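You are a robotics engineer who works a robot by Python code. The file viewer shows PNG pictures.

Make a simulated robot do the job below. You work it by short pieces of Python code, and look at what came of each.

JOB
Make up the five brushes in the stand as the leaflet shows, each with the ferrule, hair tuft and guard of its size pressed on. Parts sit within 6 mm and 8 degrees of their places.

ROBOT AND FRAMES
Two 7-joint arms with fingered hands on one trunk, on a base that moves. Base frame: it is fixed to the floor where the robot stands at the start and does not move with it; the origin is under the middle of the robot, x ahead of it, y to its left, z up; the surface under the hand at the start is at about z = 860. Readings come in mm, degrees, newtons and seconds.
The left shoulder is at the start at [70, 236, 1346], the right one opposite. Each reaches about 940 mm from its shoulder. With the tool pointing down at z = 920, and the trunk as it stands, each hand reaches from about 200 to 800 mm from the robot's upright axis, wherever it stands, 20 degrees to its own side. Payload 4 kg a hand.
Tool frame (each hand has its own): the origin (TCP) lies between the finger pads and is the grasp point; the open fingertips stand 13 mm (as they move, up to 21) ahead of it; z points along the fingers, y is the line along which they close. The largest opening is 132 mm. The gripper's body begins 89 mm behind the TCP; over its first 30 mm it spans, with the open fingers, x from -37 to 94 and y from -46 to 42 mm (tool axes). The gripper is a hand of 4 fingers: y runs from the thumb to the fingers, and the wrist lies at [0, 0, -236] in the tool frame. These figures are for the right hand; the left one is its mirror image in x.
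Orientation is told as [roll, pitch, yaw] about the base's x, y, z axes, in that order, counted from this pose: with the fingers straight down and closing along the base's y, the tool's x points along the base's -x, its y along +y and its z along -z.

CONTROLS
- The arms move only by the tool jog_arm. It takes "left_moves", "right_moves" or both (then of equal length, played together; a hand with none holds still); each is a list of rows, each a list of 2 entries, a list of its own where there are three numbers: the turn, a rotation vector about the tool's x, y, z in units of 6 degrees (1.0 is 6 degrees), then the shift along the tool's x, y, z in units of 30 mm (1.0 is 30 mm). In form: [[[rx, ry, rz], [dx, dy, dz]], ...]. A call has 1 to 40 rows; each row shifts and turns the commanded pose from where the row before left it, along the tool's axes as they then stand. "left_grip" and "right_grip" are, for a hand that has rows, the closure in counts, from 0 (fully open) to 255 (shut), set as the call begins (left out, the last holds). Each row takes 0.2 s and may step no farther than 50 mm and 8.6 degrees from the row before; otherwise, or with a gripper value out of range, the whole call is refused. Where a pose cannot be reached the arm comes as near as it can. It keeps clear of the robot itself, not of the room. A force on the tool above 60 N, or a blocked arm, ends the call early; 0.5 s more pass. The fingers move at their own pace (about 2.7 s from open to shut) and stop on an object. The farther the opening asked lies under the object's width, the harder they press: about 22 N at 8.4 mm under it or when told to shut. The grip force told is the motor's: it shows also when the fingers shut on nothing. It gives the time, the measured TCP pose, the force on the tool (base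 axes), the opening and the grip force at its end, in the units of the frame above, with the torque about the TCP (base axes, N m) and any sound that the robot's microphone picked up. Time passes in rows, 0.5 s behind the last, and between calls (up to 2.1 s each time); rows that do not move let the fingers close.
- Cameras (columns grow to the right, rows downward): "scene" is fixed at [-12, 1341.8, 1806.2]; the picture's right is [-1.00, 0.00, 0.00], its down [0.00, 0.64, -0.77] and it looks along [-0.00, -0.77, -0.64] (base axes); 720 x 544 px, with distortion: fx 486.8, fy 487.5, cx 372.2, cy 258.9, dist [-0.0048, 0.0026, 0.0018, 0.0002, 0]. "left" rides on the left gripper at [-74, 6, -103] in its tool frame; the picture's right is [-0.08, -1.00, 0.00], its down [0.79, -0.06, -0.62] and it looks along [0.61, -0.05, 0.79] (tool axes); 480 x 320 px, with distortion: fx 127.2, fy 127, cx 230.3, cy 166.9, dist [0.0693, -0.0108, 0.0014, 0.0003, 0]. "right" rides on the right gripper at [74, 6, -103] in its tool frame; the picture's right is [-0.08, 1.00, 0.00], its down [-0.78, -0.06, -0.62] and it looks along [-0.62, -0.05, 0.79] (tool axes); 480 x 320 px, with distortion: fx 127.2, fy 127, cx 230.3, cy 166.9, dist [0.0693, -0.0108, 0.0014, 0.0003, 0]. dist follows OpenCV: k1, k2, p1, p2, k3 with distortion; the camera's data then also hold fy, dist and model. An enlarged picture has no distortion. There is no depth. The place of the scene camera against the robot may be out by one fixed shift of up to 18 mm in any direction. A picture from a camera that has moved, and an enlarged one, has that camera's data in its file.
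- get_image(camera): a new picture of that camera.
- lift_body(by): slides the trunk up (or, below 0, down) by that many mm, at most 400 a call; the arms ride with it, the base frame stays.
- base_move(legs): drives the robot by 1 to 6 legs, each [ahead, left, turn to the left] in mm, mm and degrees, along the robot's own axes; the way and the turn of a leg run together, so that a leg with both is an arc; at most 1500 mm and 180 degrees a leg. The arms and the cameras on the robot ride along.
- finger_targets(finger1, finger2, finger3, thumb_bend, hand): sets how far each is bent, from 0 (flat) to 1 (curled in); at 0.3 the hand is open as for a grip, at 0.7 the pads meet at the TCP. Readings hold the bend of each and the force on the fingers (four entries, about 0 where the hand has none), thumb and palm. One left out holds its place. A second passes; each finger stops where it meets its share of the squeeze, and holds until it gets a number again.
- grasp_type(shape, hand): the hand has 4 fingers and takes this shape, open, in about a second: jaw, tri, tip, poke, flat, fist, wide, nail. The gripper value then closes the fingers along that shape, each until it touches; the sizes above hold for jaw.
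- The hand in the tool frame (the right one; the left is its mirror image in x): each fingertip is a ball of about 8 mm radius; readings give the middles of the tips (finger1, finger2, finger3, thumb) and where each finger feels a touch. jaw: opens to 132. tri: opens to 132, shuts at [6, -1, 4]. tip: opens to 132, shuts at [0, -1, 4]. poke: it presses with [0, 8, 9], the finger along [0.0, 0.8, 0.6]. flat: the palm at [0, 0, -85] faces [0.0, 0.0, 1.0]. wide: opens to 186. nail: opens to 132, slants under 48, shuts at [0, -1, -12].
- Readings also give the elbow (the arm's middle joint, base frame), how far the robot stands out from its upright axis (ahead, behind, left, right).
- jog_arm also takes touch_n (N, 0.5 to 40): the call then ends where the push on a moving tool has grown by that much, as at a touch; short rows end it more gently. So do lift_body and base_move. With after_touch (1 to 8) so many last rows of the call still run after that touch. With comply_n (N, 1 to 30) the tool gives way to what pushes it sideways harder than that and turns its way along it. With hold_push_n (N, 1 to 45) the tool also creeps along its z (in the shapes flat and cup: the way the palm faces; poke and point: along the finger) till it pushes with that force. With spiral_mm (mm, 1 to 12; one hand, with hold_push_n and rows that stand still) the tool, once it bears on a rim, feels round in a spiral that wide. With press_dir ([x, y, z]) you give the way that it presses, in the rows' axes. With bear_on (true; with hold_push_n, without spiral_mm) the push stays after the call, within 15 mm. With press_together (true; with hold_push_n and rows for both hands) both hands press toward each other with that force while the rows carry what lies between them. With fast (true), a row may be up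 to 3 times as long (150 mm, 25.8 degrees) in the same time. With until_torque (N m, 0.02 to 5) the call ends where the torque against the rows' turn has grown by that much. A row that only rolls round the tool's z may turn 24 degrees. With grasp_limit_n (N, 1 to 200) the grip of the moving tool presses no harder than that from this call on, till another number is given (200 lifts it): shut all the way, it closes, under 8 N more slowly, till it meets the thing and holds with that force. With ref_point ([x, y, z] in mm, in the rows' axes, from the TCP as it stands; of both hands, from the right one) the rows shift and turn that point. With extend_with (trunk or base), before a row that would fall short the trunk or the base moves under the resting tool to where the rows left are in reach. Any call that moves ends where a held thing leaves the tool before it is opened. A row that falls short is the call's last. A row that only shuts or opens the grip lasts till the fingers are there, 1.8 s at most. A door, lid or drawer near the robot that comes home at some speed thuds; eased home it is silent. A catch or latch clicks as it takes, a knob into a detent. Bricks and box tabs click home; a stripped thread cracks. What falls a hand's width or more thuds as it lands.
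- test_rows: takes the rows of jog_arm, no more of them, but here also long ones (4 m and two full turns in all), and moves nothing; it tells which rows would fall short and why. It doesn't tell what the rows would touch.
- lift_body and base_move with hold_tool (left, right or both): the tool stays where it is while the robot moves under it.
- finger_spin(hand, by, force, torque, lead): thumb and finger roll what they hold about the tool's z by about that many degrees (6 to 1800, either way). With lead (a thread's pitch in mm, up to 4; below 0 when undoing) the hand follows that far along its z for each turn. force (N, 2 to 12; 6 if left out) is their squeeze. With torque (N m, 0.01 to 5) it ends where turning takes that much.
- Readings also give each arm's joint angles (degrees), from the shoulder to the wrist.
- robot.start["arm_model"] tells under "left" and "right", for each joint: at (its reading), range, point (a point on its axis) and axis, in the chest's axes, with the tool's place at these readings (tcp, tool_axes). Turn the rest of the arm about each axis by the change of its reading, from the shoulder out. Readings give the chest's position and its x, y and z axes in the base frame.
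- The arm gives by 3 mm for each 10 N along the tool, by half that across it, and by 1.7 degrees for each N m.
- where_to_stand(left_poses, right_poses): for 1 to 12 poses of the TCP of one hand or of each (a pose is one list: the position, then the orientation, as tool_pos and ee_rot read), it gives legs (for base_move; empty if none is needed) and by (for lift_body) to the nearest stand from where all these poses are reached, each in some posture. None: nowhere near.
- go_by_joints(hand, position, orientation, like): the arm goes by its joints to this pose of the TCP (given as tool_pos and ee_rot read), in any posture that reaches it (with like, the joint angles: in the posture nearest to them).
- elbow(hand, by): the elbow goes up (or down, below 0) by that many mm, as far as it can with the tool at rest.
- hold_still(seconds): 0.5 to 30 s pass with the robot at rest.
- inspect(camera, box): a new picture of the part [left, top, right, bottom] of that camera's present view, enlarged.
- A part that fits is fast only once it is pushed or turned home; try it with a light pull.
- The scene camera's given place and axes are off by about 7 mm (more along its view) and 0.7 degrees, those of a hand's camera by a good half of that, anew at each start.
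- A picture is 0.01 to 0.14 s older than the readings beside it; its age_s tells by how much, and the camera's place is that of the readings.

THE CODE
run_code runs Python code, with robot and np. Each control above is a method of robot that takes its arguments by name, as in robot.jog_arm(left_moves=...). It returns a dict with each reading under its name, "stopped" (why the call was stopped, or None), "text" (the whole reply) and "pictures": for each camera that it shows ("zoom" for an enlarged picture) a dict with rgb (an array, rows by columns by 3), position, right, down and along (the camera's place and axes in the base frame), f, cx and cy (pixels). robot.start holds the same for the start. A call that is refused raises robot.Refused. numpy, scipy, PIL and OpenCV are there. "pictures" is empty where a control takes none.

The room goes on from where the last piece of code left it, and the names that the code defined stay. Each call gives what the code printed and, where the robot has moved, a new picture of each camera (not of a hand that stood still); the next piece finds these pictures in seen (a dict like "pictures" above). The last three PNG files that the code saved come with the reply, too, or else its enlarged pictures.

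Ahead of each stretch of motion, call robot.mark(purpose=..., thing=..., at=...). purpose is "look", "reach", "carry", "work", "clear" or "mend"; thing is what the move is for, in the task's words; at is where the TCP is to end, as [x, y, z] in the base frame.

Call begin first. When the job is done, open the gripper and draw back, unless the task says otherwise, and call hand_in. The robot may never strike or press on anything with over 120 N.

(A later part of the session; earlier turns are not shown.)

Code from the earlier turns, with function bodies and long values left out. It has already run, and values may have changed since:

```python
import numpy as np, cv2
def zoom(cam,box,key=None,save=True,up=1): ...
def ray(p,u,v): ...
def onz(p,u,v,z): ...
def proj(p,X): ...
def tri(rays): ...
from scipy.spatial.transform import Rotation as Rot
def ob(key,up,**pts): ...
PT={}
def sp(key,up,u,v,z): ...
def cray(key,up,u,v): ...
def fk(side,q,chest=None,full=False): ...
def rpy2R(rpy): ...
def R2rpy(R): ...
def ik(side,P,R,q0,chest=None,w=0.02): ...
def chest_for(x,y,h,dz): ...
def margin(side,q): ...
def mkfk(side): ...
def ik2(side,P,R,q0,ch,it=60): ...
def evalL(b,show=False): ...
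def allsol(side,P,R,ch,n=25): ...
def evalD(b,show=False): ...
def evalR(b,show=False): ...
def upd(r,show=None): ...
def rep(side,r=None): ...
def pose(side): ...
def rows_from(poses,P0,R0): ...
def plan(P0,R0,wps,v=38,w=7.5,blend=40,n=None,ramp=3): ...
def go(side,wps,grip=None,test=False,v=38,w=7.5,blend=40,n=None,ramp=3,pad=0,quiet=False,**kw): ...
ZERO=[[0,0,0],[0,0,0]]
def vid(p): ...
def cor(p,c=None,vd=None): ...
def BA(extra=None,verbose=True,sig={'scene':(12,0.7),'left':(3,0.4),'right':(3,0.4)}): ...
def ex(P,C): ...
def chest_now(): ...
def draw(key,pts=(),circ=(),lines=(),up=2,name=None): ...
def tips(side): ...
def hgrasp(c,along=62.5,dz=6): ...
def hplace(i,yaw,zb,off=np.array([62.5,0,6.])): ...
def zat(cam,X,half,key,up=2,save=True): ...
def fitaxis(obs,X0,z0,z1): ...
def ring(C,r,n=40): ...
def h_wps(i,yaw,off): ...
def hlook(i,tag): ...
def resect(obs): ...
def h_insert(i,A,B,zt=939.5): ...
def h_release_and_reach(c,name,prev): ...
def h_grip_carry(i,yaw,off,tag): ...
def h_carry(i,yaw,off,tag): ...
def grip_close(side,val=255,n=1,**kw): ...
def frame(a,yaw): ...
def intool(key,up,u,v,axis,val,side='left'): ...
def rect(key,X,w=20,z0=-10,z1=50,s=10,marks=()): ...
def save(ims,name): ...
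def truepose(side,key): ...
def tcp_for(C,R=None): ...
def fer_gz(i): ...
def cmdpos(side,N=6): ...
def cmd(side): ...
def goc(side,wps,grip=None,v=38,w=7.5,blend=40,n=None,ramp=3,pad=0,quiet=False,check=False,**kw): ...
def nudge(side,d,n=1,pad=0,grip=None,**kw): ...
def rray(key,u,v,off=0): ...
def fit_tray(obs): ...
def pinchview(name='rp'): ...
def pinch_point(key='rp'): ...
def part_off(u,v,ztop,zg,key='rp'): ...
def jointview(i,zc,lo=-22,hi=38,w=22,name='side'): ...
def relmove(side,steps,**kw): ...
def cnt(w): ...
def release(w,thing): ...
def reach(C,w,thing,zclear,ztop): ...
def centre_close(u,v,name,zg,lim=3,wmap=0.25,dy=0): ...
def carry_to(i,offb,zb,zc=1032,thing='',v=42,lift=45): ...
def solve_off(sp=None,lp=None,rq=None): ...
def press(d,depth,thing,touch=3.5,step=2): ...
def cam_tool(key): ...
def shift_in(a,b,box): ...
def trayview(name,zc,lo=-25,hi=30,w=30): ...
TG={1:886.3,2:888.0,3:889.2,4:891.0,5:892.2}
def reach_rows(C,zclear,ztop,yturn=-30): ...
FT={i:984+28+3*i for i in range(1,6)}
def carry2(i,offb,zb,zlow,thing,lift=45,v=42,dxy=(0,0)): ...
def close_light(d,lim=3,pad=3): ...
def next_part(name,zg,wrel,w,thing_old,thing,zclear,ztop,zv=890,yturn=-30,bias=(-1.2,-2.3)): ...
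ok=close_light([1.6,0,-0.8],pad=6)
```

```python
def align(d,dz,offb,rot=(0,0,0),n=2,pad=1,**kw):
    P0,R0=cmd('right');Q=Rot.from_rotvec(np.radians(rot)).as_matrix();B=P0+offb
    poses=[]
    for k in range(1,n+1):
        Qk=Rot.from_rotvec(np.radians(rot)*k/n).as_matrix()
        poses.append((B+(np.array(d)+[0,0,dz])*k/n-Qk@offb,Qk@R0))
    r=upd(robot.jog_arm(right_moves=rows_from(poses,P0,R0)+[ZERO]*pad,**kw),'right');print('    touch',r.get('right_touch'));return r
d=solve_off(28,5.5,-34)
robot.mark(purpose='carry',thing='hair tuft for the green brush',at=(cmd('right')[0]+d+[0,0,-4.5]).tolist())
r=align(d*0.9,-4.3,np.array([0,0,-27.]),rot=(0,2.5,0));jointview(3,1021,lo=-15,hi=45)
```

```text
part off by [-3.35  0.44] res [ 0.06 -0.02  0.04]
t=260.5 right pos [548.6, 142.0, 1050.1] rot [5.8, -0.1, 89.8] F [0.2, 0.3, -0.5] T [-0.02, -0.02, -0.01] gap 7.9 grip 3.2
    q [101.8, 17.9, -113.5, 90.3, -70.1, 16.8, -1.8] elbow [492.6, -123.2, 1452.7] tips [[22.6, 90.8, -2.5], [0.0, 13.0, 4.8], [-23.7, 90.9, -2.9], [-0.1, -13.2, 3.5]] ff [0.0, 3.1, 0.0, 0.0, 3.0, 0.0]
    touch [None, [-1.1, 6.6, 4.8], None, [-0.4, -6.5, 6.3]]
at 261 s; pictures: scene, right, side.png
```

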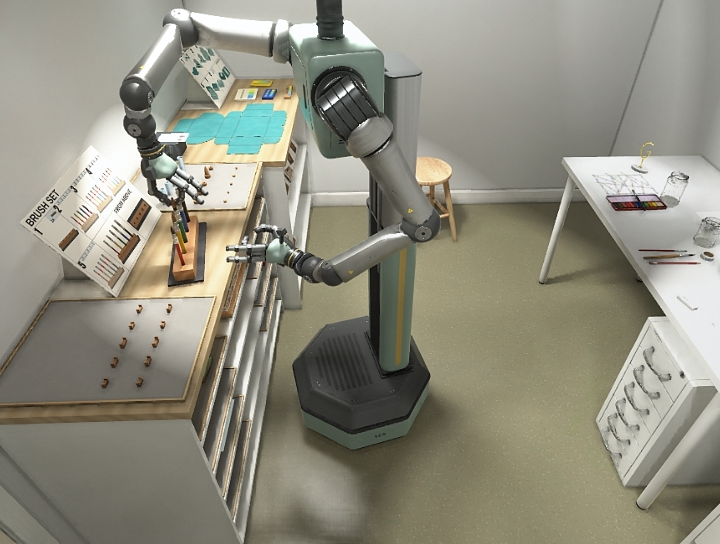

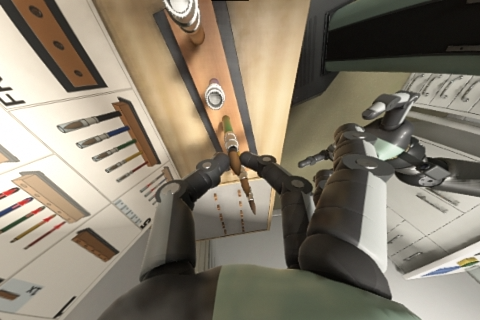

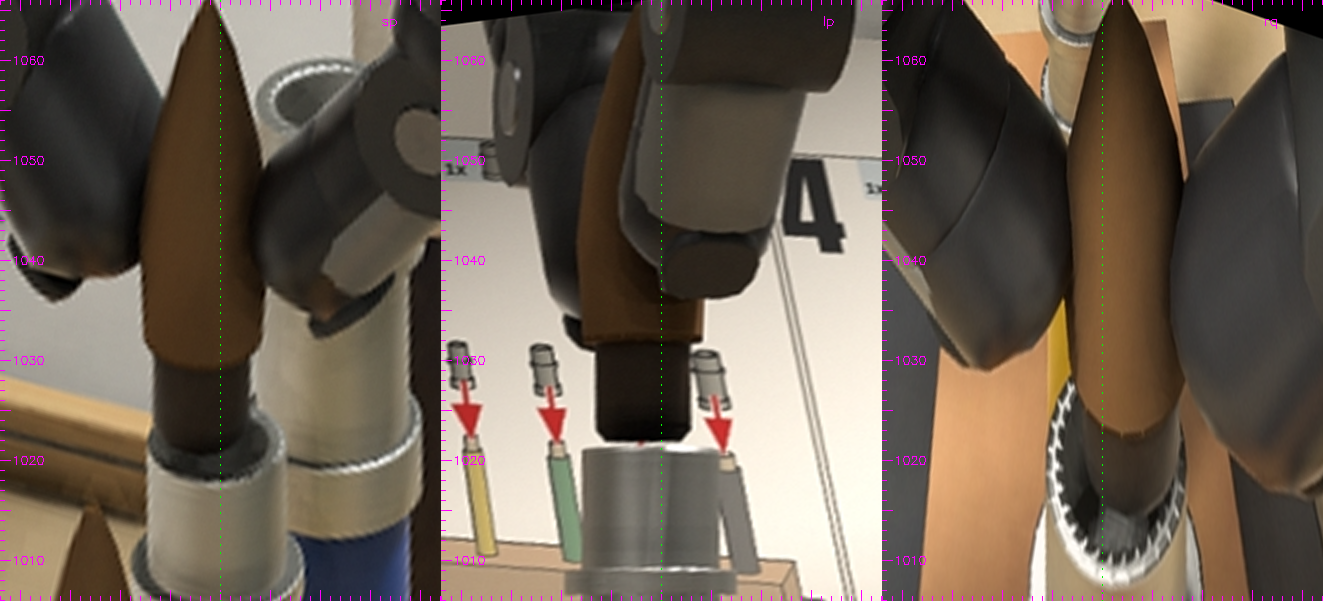

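```python
d=solve_off(-15,-7,15)
r=relmove('right',[d*0.85,[0,0,-1.2],[0,0,0]]);jointview(3,1021,lo=-15,hi=45)
```

```text
part off by [1.49 0.3 ] res [ 0.02 -0.01  0.02]
t=261.2 right pos [547.0, 142.9, 1051.4] rot [5.8, -0.1, 89.8] F [-0.1, 0.4, 0.0] T [0.05, -0.01, -0.03] gap 7.9 grip 3.1
    q [101.8, 17.9, -113.5, 90.5, -70.1, 16.8, -1.7] elbow [492.6, -123.2, 1452.7] tips [[22.6, 90.8, -2.5], [0.0, 13.0, 4.8], [-23.7, 90.9, -2.9], [-0.1, -13.2, 3.5]] ff [0.1, 3.1, 0.0, 0.1, 3.0, 0.0]
    touch [None, [-1.6, 6.1, 4.5], None, [-1.1, -5.7, 6.2]] meanF None []
at 261 s; pictures: scene, side.png
```

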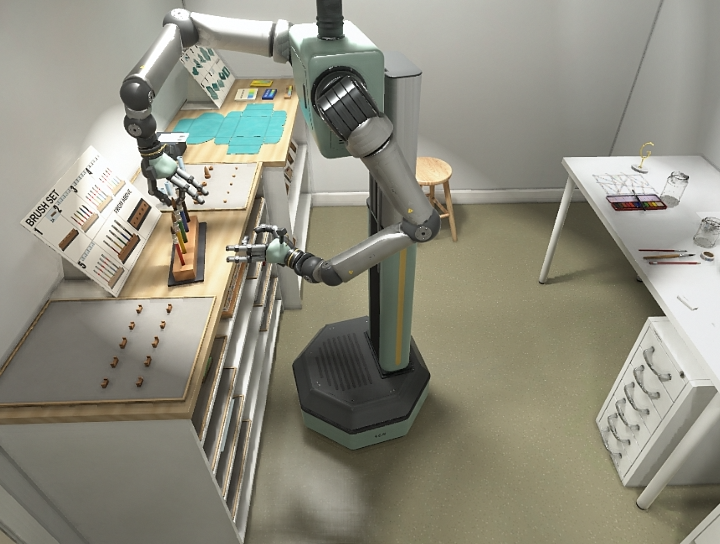

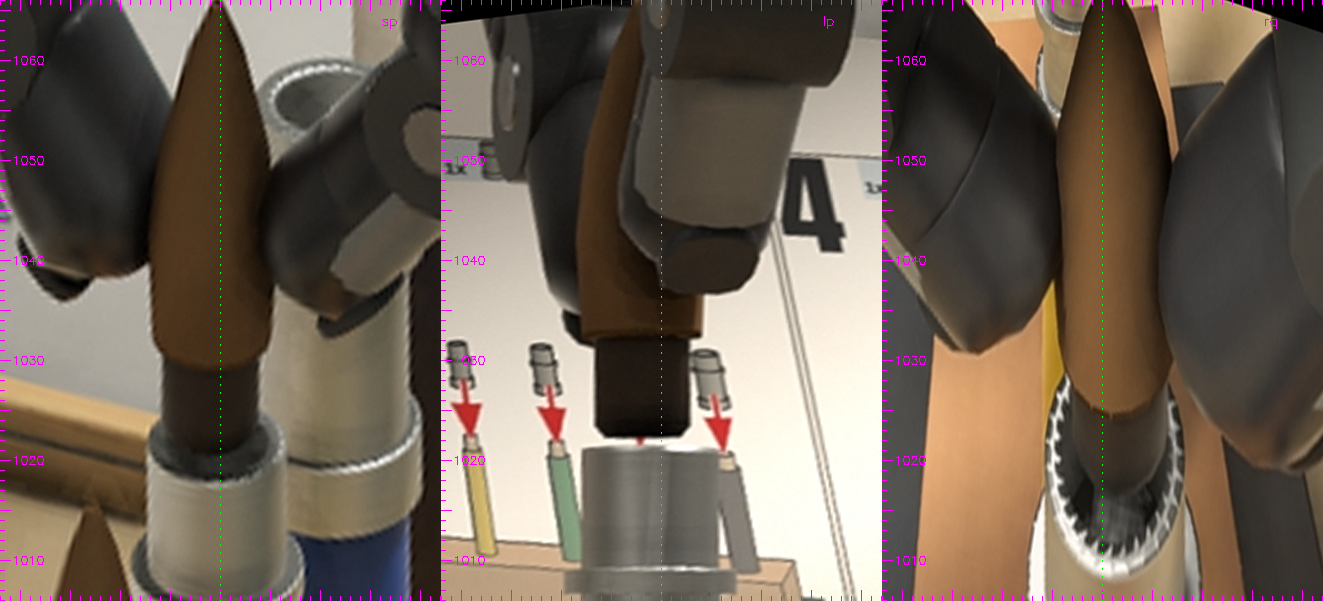

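```python
r=press(np.array([-0.3,-1.0,-0.5]),8,'hair tuft for the green brush',touch=4.5,step=1.5);jointview(3,1021,lo=-15,hi=45)
```

```text
STOPPED: stopped in row 10 (right hand): the force on the tool changed by as much as was asked; the commanded pose now lies on the row's line, as far along as the tool got
t=264.0 right pos [546.7, 141.4, 1038.3] rot [5.8, -0.2, 89.8] F [-0.2, 0.3, 1.5] T [-0.02, 0.0, 0.01] gap 8.5 grip 2.2
    q [100.6, 18.0, -113.9, 90.1, -69.4, 15.7, -2.0] elbow [495.5, -118.9, 1444.7] tips [[22.6, 90.8, -2.5], [0.0, 13.0, 4.8], [-23.7, 90.9, -2.9], [-0.1, -13.2, 3.5]] ff [0.0, 3.8, 0.0, 0.0, 3.7, 0.1]
    touch [None, [-1.4, 7.3, 5.5], None, [-0.4, -4.8, 4.8]] meanF None ['heard: snap']
[ 546.71  140.68 1037.45]
at 264 s; pictures: scene, right, side.png
```

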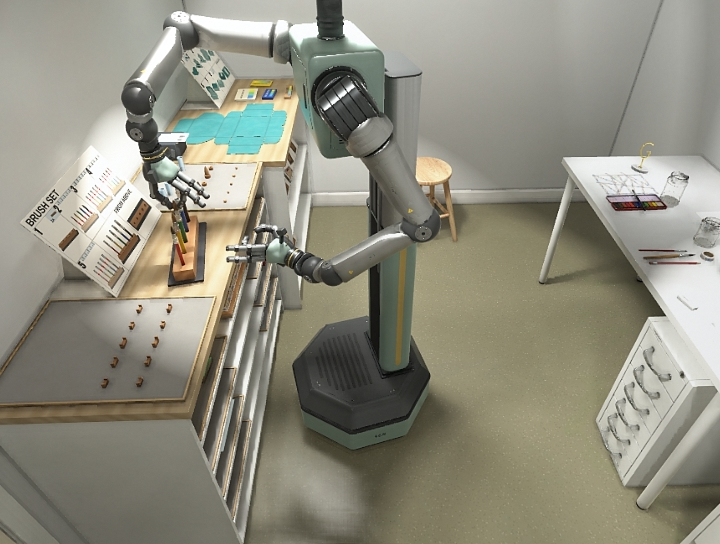

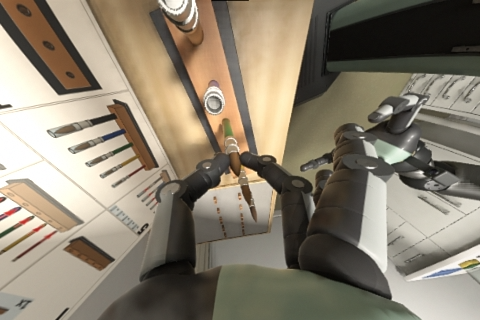

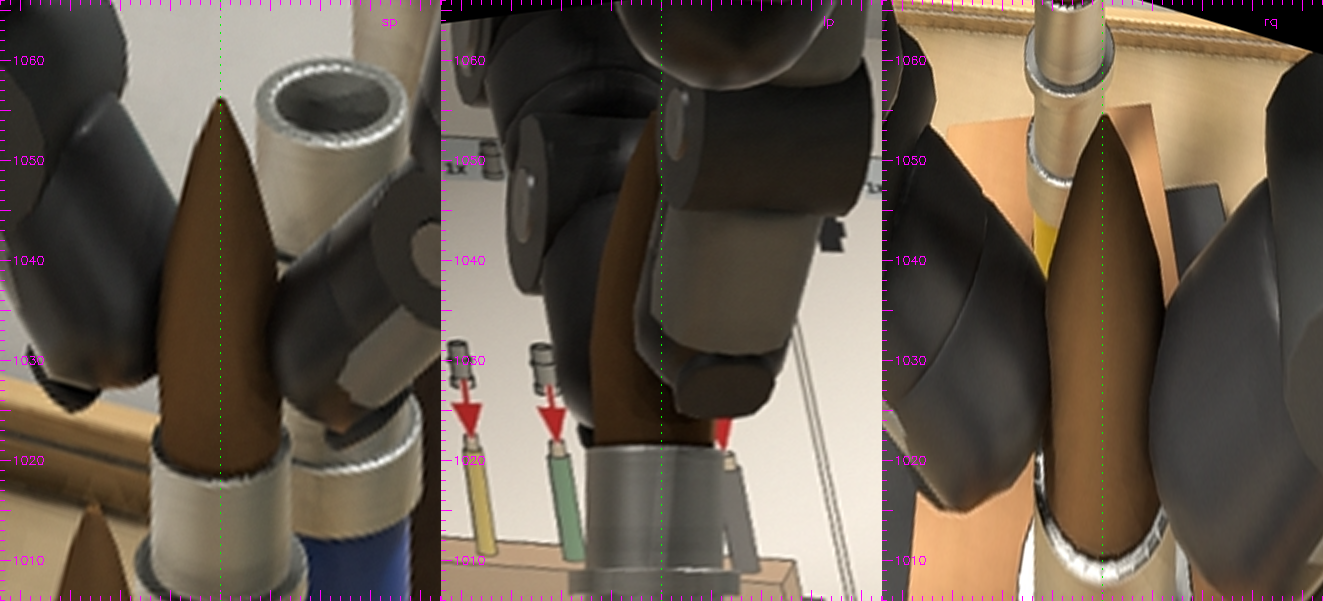

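```python
r=next_part('T2',TG[4],28,29,'hair tuft for the green brush','hair tuft for the blue brush',1056,919,bias=(-0.8,-2.3))
```

```text
t=270.0 right pos [601.6, -314.5, 896.3] rot [3.1, -0.2, 90.2] F [0.5, -0.2, 1.0] T [-0.01, -0.01, 0.0] gap 27.4 grip 0.1
    q [88.9, 66.4, -124.5, 80.3, -57.3, 6.8, -58.9] elbow [392.8, -387.1, 1370.0] tips [[22.7, 103.3, -12.0], [-0.2, 22.6, 5.6], [-22.8, 103.0, -11.8], [0.3, -23.9, 4.3]] ff [0.0, 0.0, 0.0, 0.0, 0.0, 0.1]
[ 597.94 -316.58  895.38] [ 599.17 -315.8   895.38]
at 270 s; pictures: scene, right, rp.png, side.png
```

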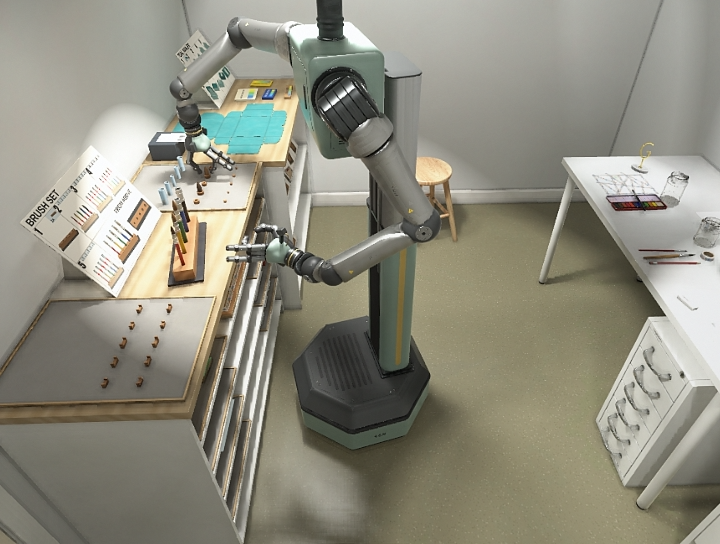

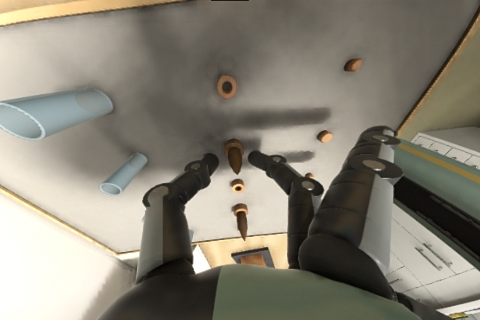

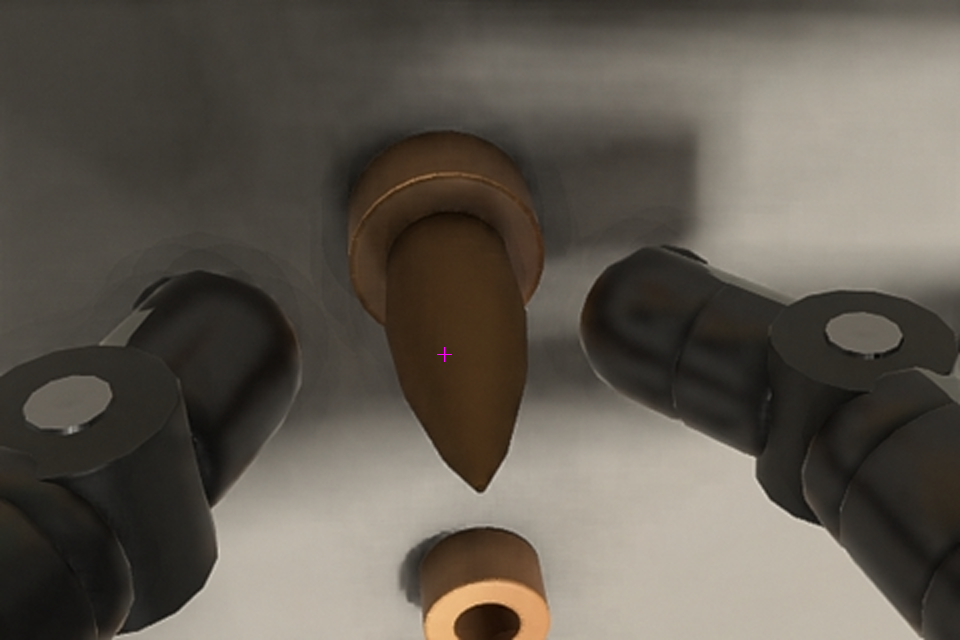

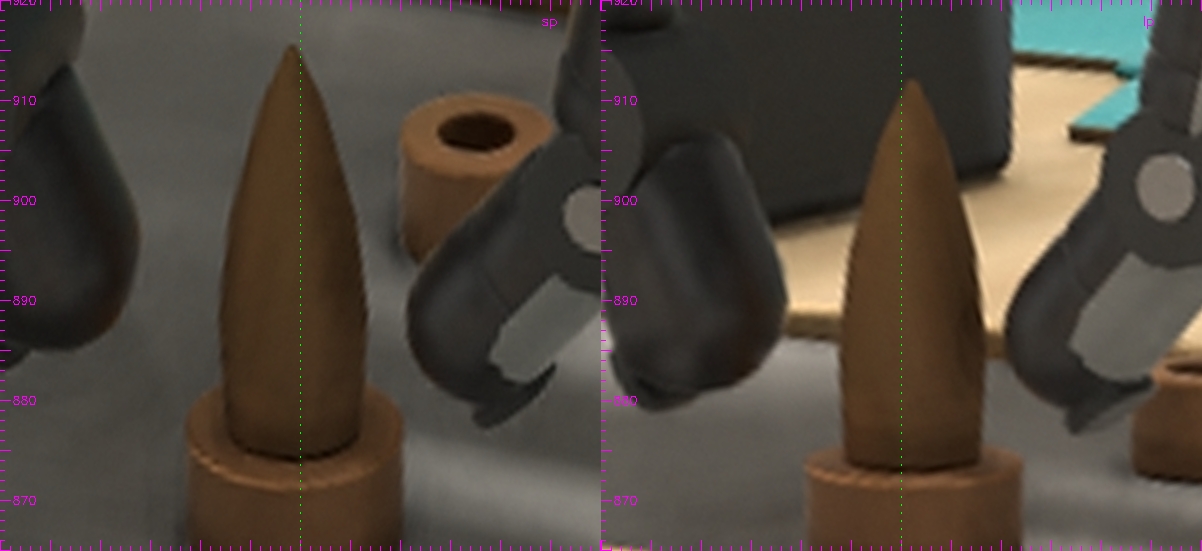

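```python
print(part_off(480,490,916.0,891))
r=nudge('right',[-1.3,-2.2,-0.4],n=1,pad=2,grip=cnt(21))
pinchview();trayview('T2',890)
```

```text
offset [-1.36 -2.7  -0.28] cmd-read [-2.43 -1.3  -0.92] | by map None
[-1.36 -2.7  -0.28]
t=271.1 right pos [599.0, -317.2, 894.9] rot [3.1, -0.2, 90.2] F [-0.1, -0.3, 0.3] T [0.02, -0.03, 0.0] gap 22.9 grip 0.1
    q [88.7, 66.7, -124.5, 80.4, -57.2, 6.7, -59.2] elbow [391.0, -387.4, 1369.1] tips [[23.2, 99.4, -8.9], [0.0, 19.4, 4.5], [-23.6, 99.1, -9.1], [-0.1, -20.6, 3.1]] ff [0.0, 0.1, 0.0, 0.0, 0.1, 0.0]
    touch None
at 271 s; pictures: scene, right, rp.png, side.png
```

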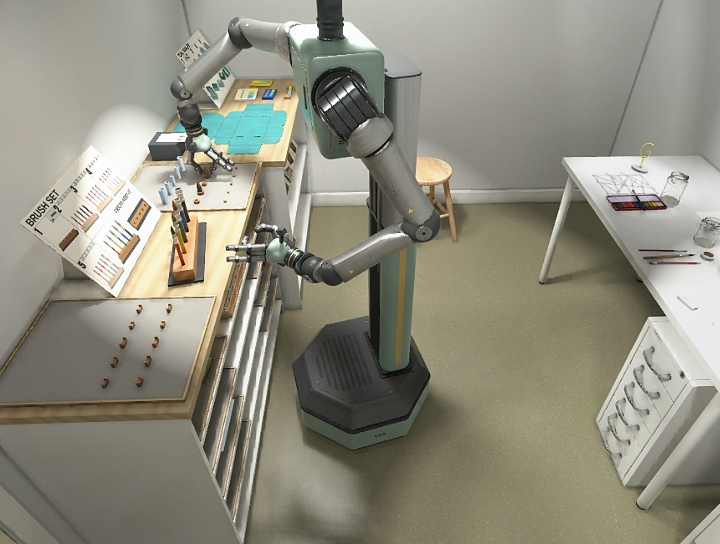

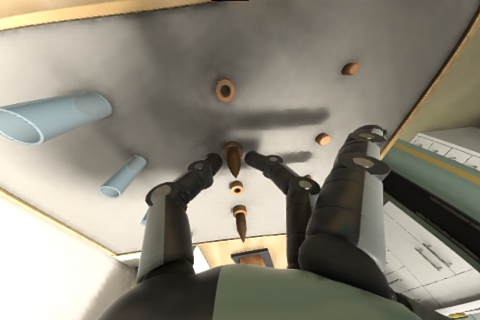

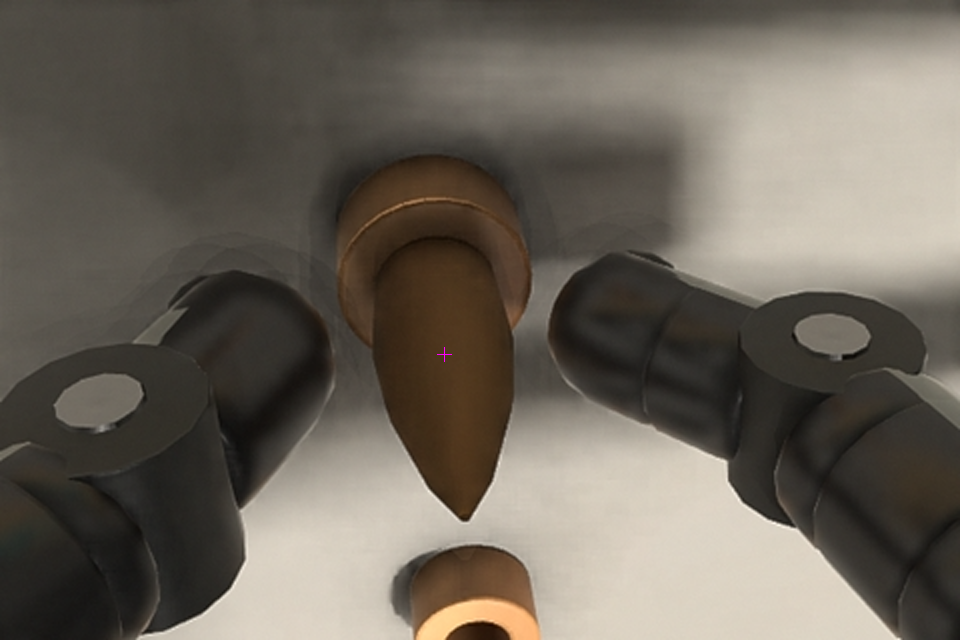

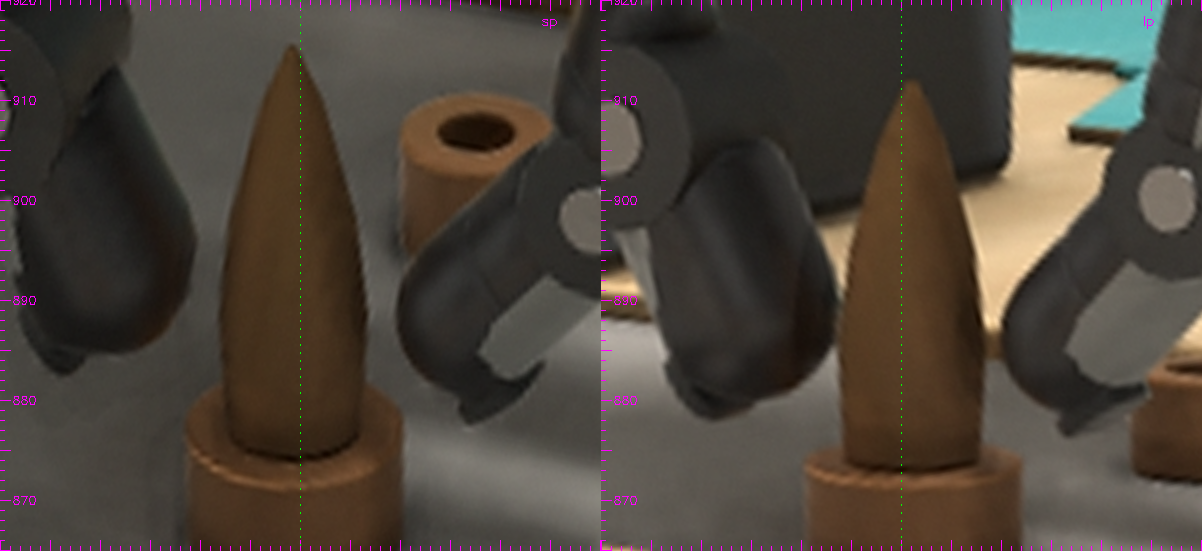

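```python
ok=close_light([0,0,0],pad=4)
if ok:
    r=carry2(4,np.array([0.3,0.8,-28.0]),FT[4]+5.5,1043,'hair tuft for the blue brush')
    jointview(4,1024,lo=-15,hi=45)
```

```text
t=272.7 right pos [599.0, -317.2, 895.0] rot [3.1, -0.2, 90.3] F [0.3, -0.4, 0.2] T [0.02, 0.01, 0.01] gap 10.7 grip 2.9
    q [88.8, 66.7, -124.5, 80.4, -57.2, 6.7, -59.2] elbow [391.0, -387.4, 1369.1] tips [[23.1, 93.9, -4.9], [0.5, 13.7, 5.3], [-22.6, 91.9, -3.5], [0.3, -15.8, 4.2]] ff [0.0, 2.8, 0.0, 0.0, 2.8, 0.1]
    touch [None, [-0.5, 7.9, 5.7], None, [-0.9, -6.4, 4.2]]
[None, [-0.5, 7.9, 5.7], None, [-0.9, -6.4, 4.2]]
t=276.9 right pos [557.8, 90.2, 1053.2] rot [3.2, 0.1, 89.7] F [0.3, 0.7, 1.8] T [0.02, 0.02, -0.01] gap 10.3 grip 2.9
    q [104.3, 25.6, -115.5, 97.7, -69.5, 13.3, -2.8] elbow [488.4, -169.1, 1459.7] tips [[22.9, 91.6, -4.0], [0.5, 13.7, 5.3], [-22.8, 91.7, -4.2], [-0.6, -14.2, 4.3]] ff [0.0, 2.7, 0.0, 0.0, 2.8, 0.0]
T [ 556.68   89.39 1057.5 ] touch [None, [-1.6, 7.0, 6.2], None, [-0.9, -6.8, 4.7]]
at 277 s; pictures: scene, right, rp.png, side.png
```

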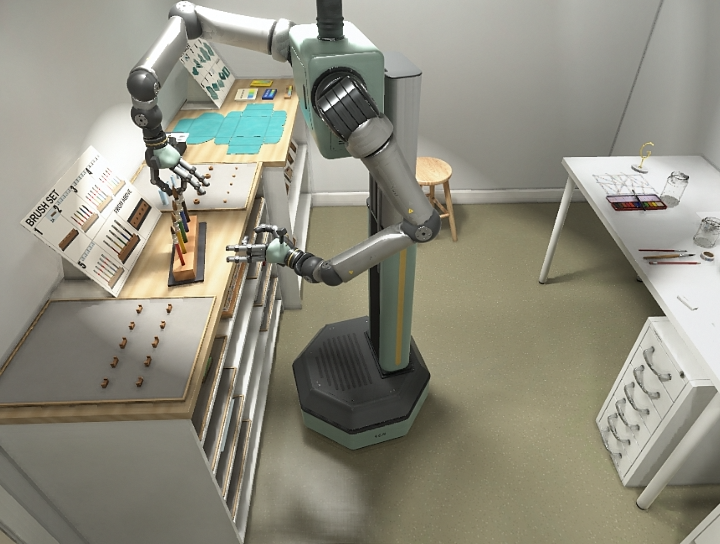

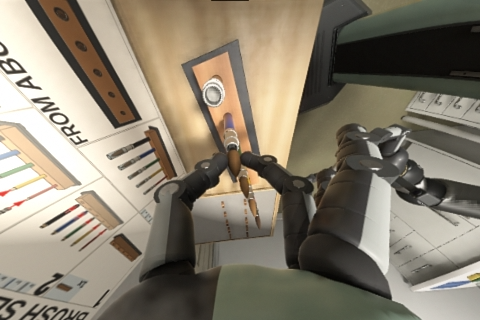

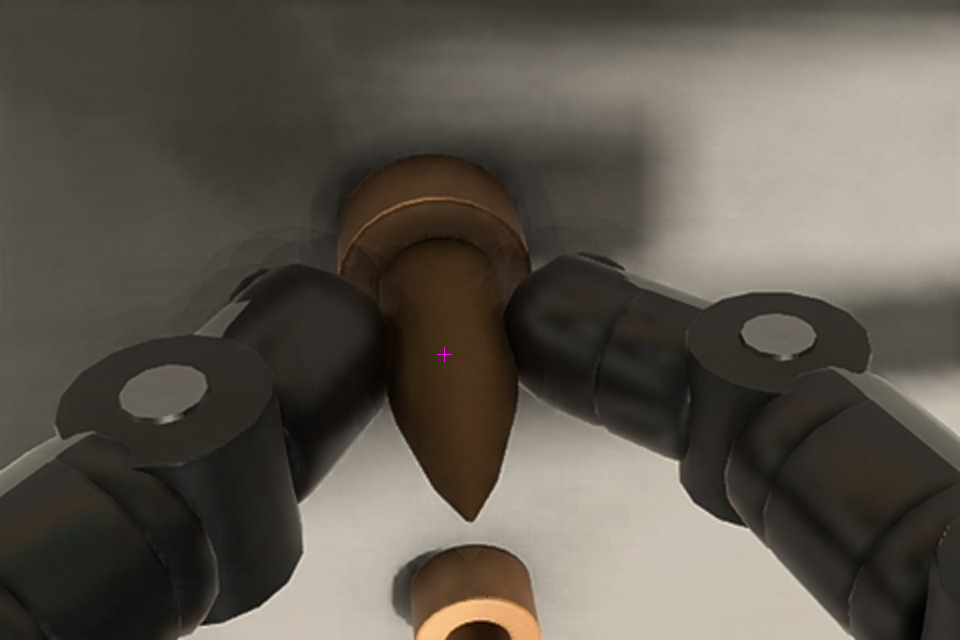

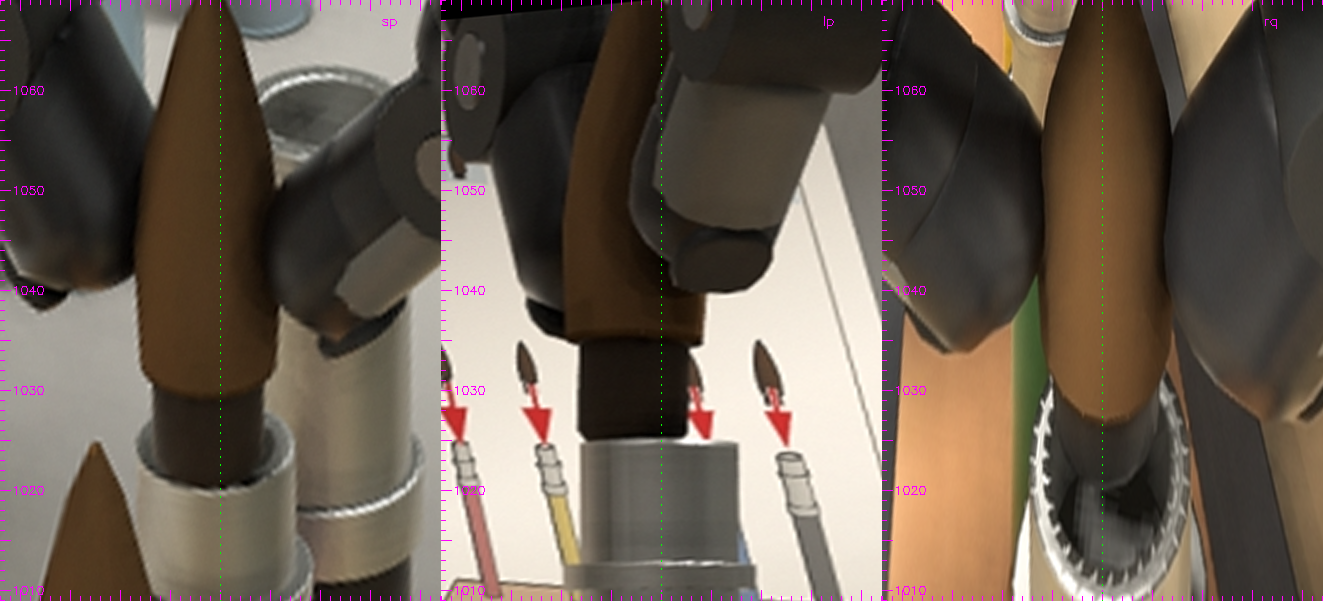

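```python
print(cmd('right')[0]);d=solve_off(-7.5,-27,-5)
robot.mark(purpose='carry',thing='hair tuft for the blue brush',at=(cmd('right')[0]+d+[0,0,2]).tolist())
r=relmove('right',[[0,0,2.0],d*0.9,[0,0,0]]);jointview(4,1024,lo=-15,hi=45)
```

```text
[ 557.59   89.57 1056.36]
part off by [-0.66  3.25] res [ 0. -0.  0.]
t=277.6 right pos [557.6, 87.1, 1056.1] rot [3.2, 0.1, 89.7] F [0.8, 0.3, -0.3] T [0.03, -0.02, 0.0] gap 10.3 grip 3.3
    q [104.8, 26.1, -115.4, 98.2, -69.8, 13.5, -2.9] elbow [487.6, -172.9, 1463.6] tips [[22.9, 91.6, -4.0], [0.5, 13.7, 5.3], [-22.8, 91.7, -4.2], [-0.6, -14.2, 4.3]] ff [0.0, 2.7, 0.0, 0.1, 2.7, 0.1]
    touch [None, [-1.0, 7.6, 6.7], None, [-0.8, -7.1, 5.0]] meanF None []
at 278 s; pictures: scene, right, side.png
```

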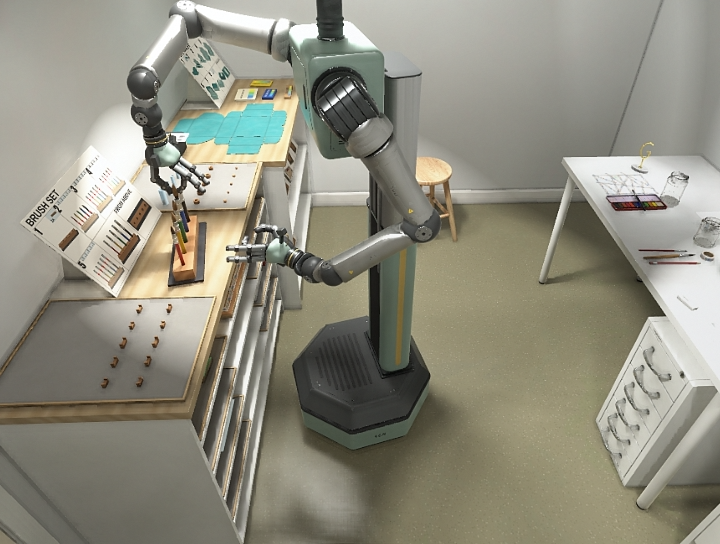

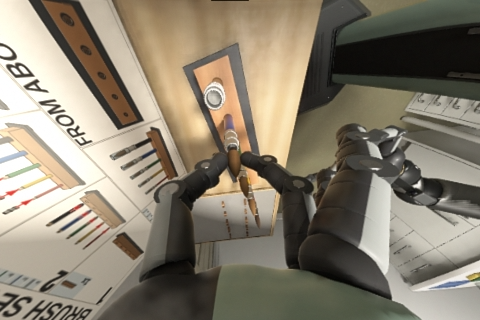

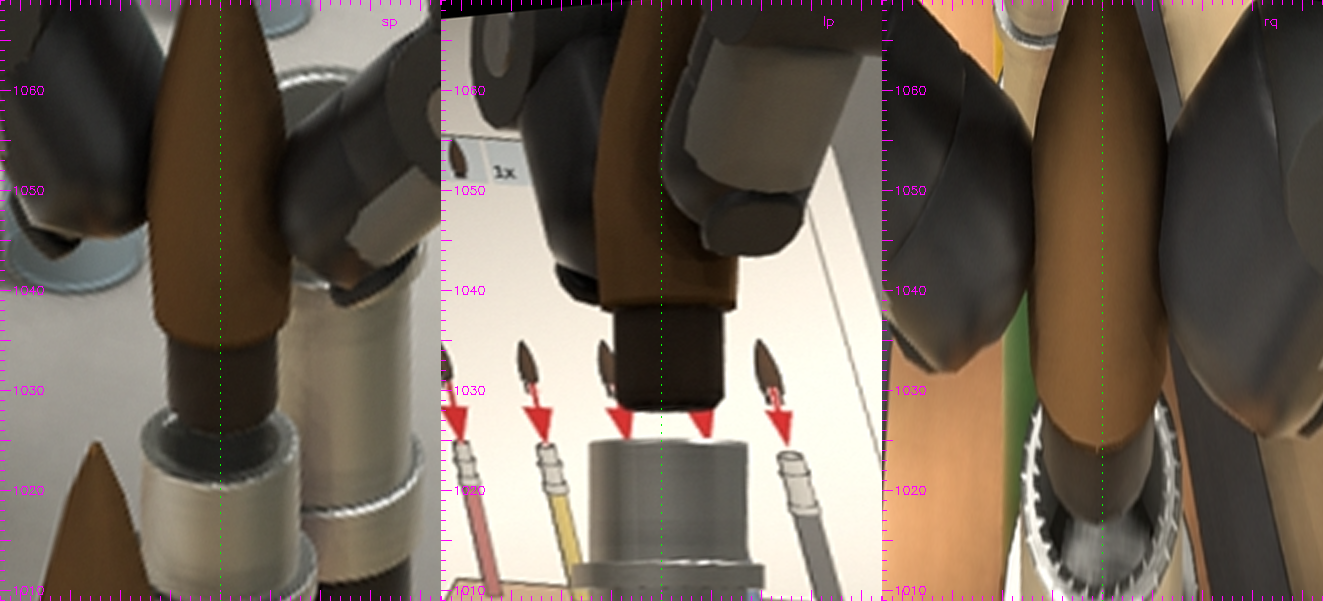

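```python
r=press(np.array([0.2,-0.4,-1.0]),11.5,'hair tuft for the blue brush',touch=4.5,step=1.5);jointview(4,1024,lo=-15,hi=45)
```

```text
t=280.3 right pos [560.2, 86.1, 1042.8] rot [3.1, 0.0, 89.8] F [-0.7, -0.5, 3.3] T [-0.02, -0.02, 0.0] gap 10.4 grip 2.8
    q [103.2, 25.9, -116.0, 97.3, -68.8, 12.3, -3.5] elbow [495.6, -169.8, 1454.5] tips [[22.9, 91.6, -4.0], [0.5, 13.7, 5.3], [-22.8, 91.7, -4.2], [-0.6, -14.2, 4.3]] ff [0.0, 3.5, 0.0, 0.0, 3.6, 0.1]
    touch [None, [-1.3, 7.9, 5.5], None, [-1.1, -7.0, 4.5]] meanF None ['heard: snap']
[ 558.65   86.34 1040.82]
at 280 s; pictures: scene, right, side.png
```

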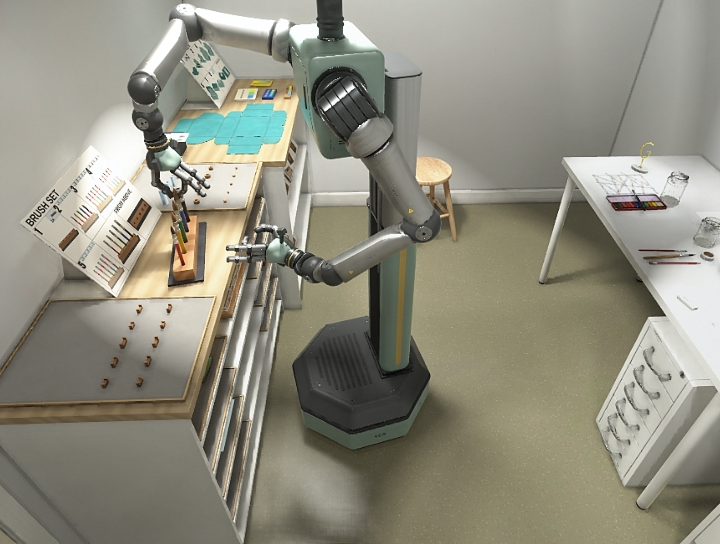

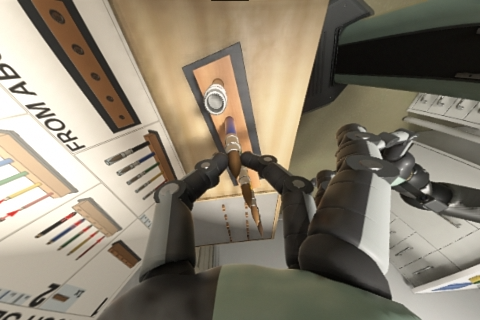

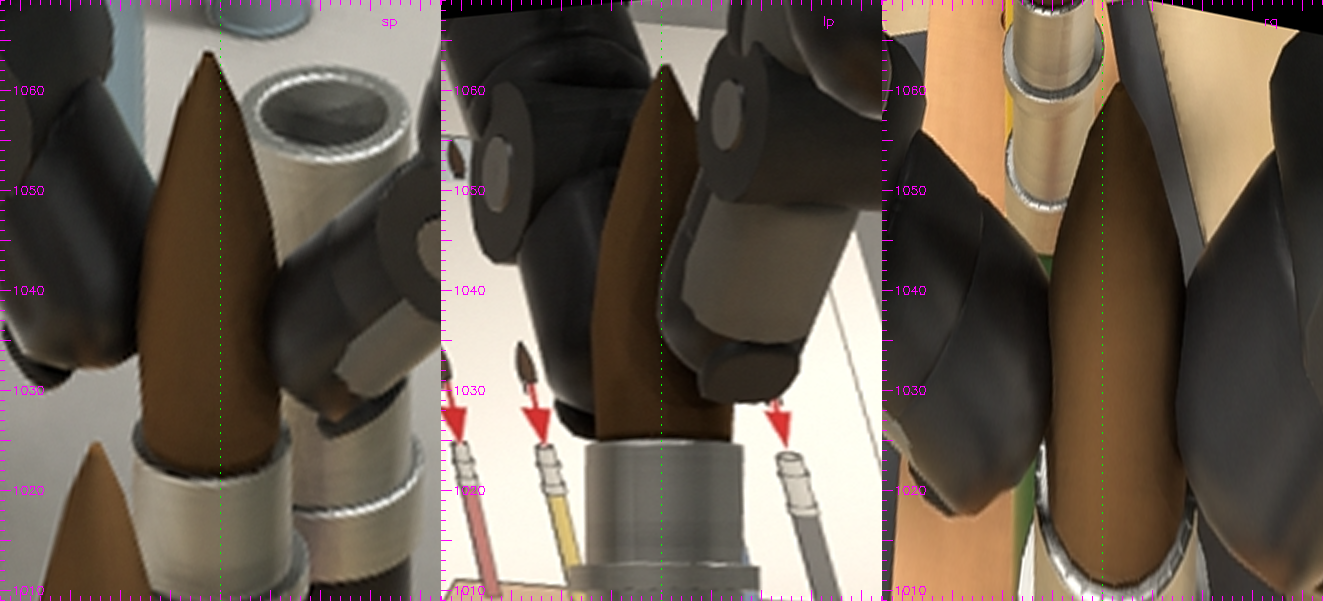

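```python
r=next_part('T4',TG[5],30,31,'hair tuft for the blue brush','hair tuft for the black brush',1060,921,bias=(-0.8,-2.6))
```

```text
t=286.1 right pos [597.1, -197.0, 897.7] rot [3.3, -0.1, 90.3] F [0.1, 0.0, -0.5] T [0.01, 0.04, -0.02] gap 30.1 grip 0.2
    q [89.9, 56.3, -125.3, 88.5, -56.9, 3.1, -42.0] elbow [432.3, -339.7, 1373.9] tips [[23.0, 101.0, -10.1], [-0.6, 24.2, 4.7], [-23.2, 102.8, -11.8], [0.2, -25.4, 3.7]] ff [0.1, 0.0, 0.0, 0.0, 0.0, 0.1]
[ 594.99 -197.82  896.58] [ 596.25 -197.56  896.78]
at 286 s; pictures: scene, right, rp.png, side.png
```

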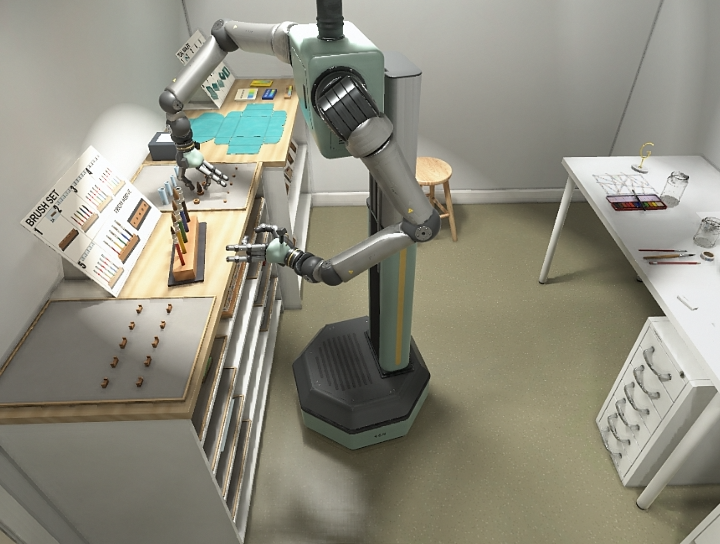

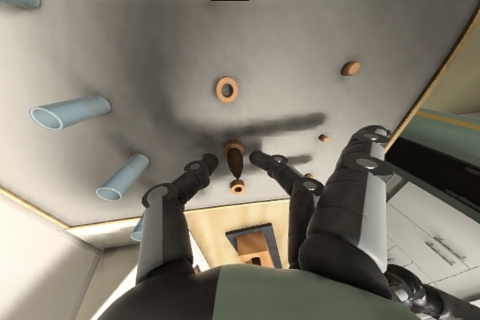

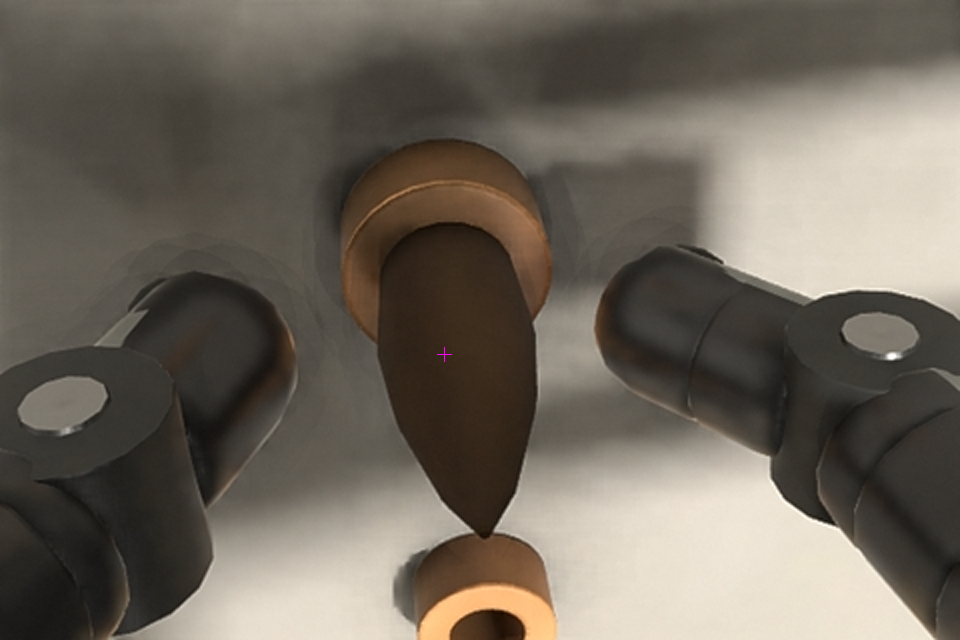

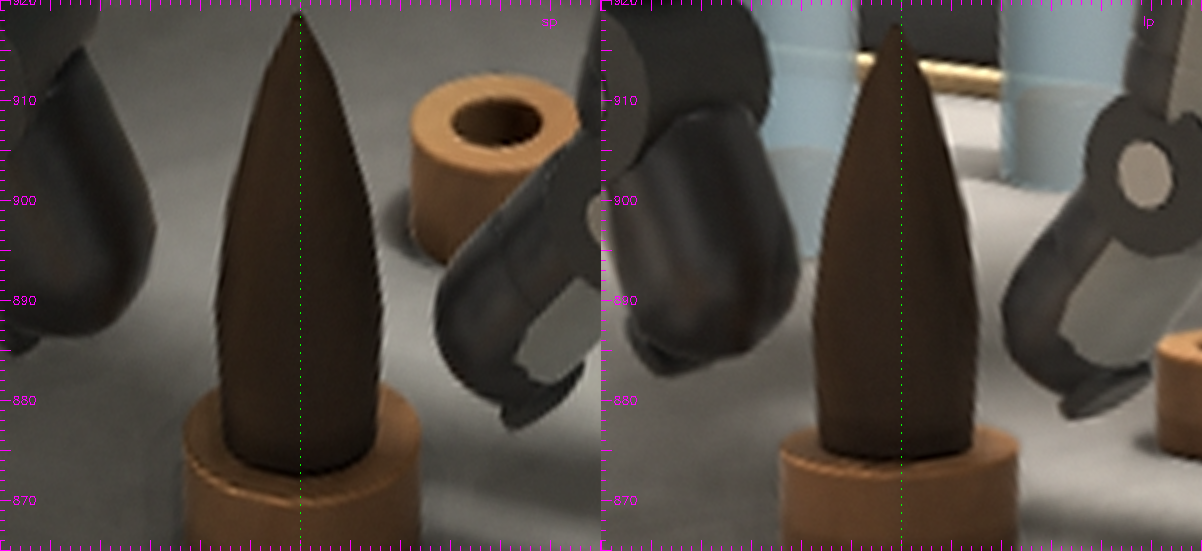

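```python
print(part_off(485,537,919.1,892.2))
ok=close_light([-0.8,0,0],pad=6)
if ok:
    r=carry2(5,np.array([0.6,2.0,-29.0]),FT[5]+6.5,1046,'hair tuft for the black brush')
    jointview(5,1027,lo=-15,hi=45)
```

```text
offset [-1.43  1.35 -0.47] cmd-read [-0.85 -0.56 -0.92] | by map None
[-1.43  1.35 -0.47]
t=288.3 right pos [596.7, -197.7, 896.4] rot [3.3, -0.1, 90.3] F [0.4, -0.5, -0.2] T [-0.01, -0.01, -0.01] gap 10.3 grip 2.6
    q [90.1, 56.6, -125.2, 88.9, -57.0, 3.0, -41.9] elbow [430.7, -341.9, 1373.7] tips [[22.9, 91.3, -3.5], [-0.4, 15.1, 5.8], [-23.4, 90.5, -4.1], [0.0, -14.7, 3.9]] ff [0.0, 3.7, 0.0, 0.0, 3.6, 0.0]
    touch [None, [-0.9, 9.0, 5.6], None, [-0.6, -6.8, 4.9]]
[None, [-0.9, 9.0, 5.6], None, [-0.6, -6.8, 4.9]]
t=291.5 right pos [567.8, 33.8, 1063.8] rot [3.3, 0.0, 90.3] F [-0.1, 0.2, 0.4] T [0.02, 0.0, -0.01] gap 10.1 grip 2.8
    q [107.1, 33.5, -117.5, 101.7, -70.3, 13.5, -7.9] elbow [482.5, -216.5, 1467.2] tips [[22.9, 91.3, -3.5], [-0.4, 15.1, 5.8], [-23.4, 90.5, -4.1], [0.0, -14.7, 3.9]] ff [0.1, 3.5, 0.1, 0.0, 3.6, 0.1]
T [ 568.59   34.   1062.5 ] touch [None, [-1.7, 8.9, 6.0], None, [-1.2, -7.1, 5.1]]
at 292 s; pictures: scene, right, rp.png, side.png
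```

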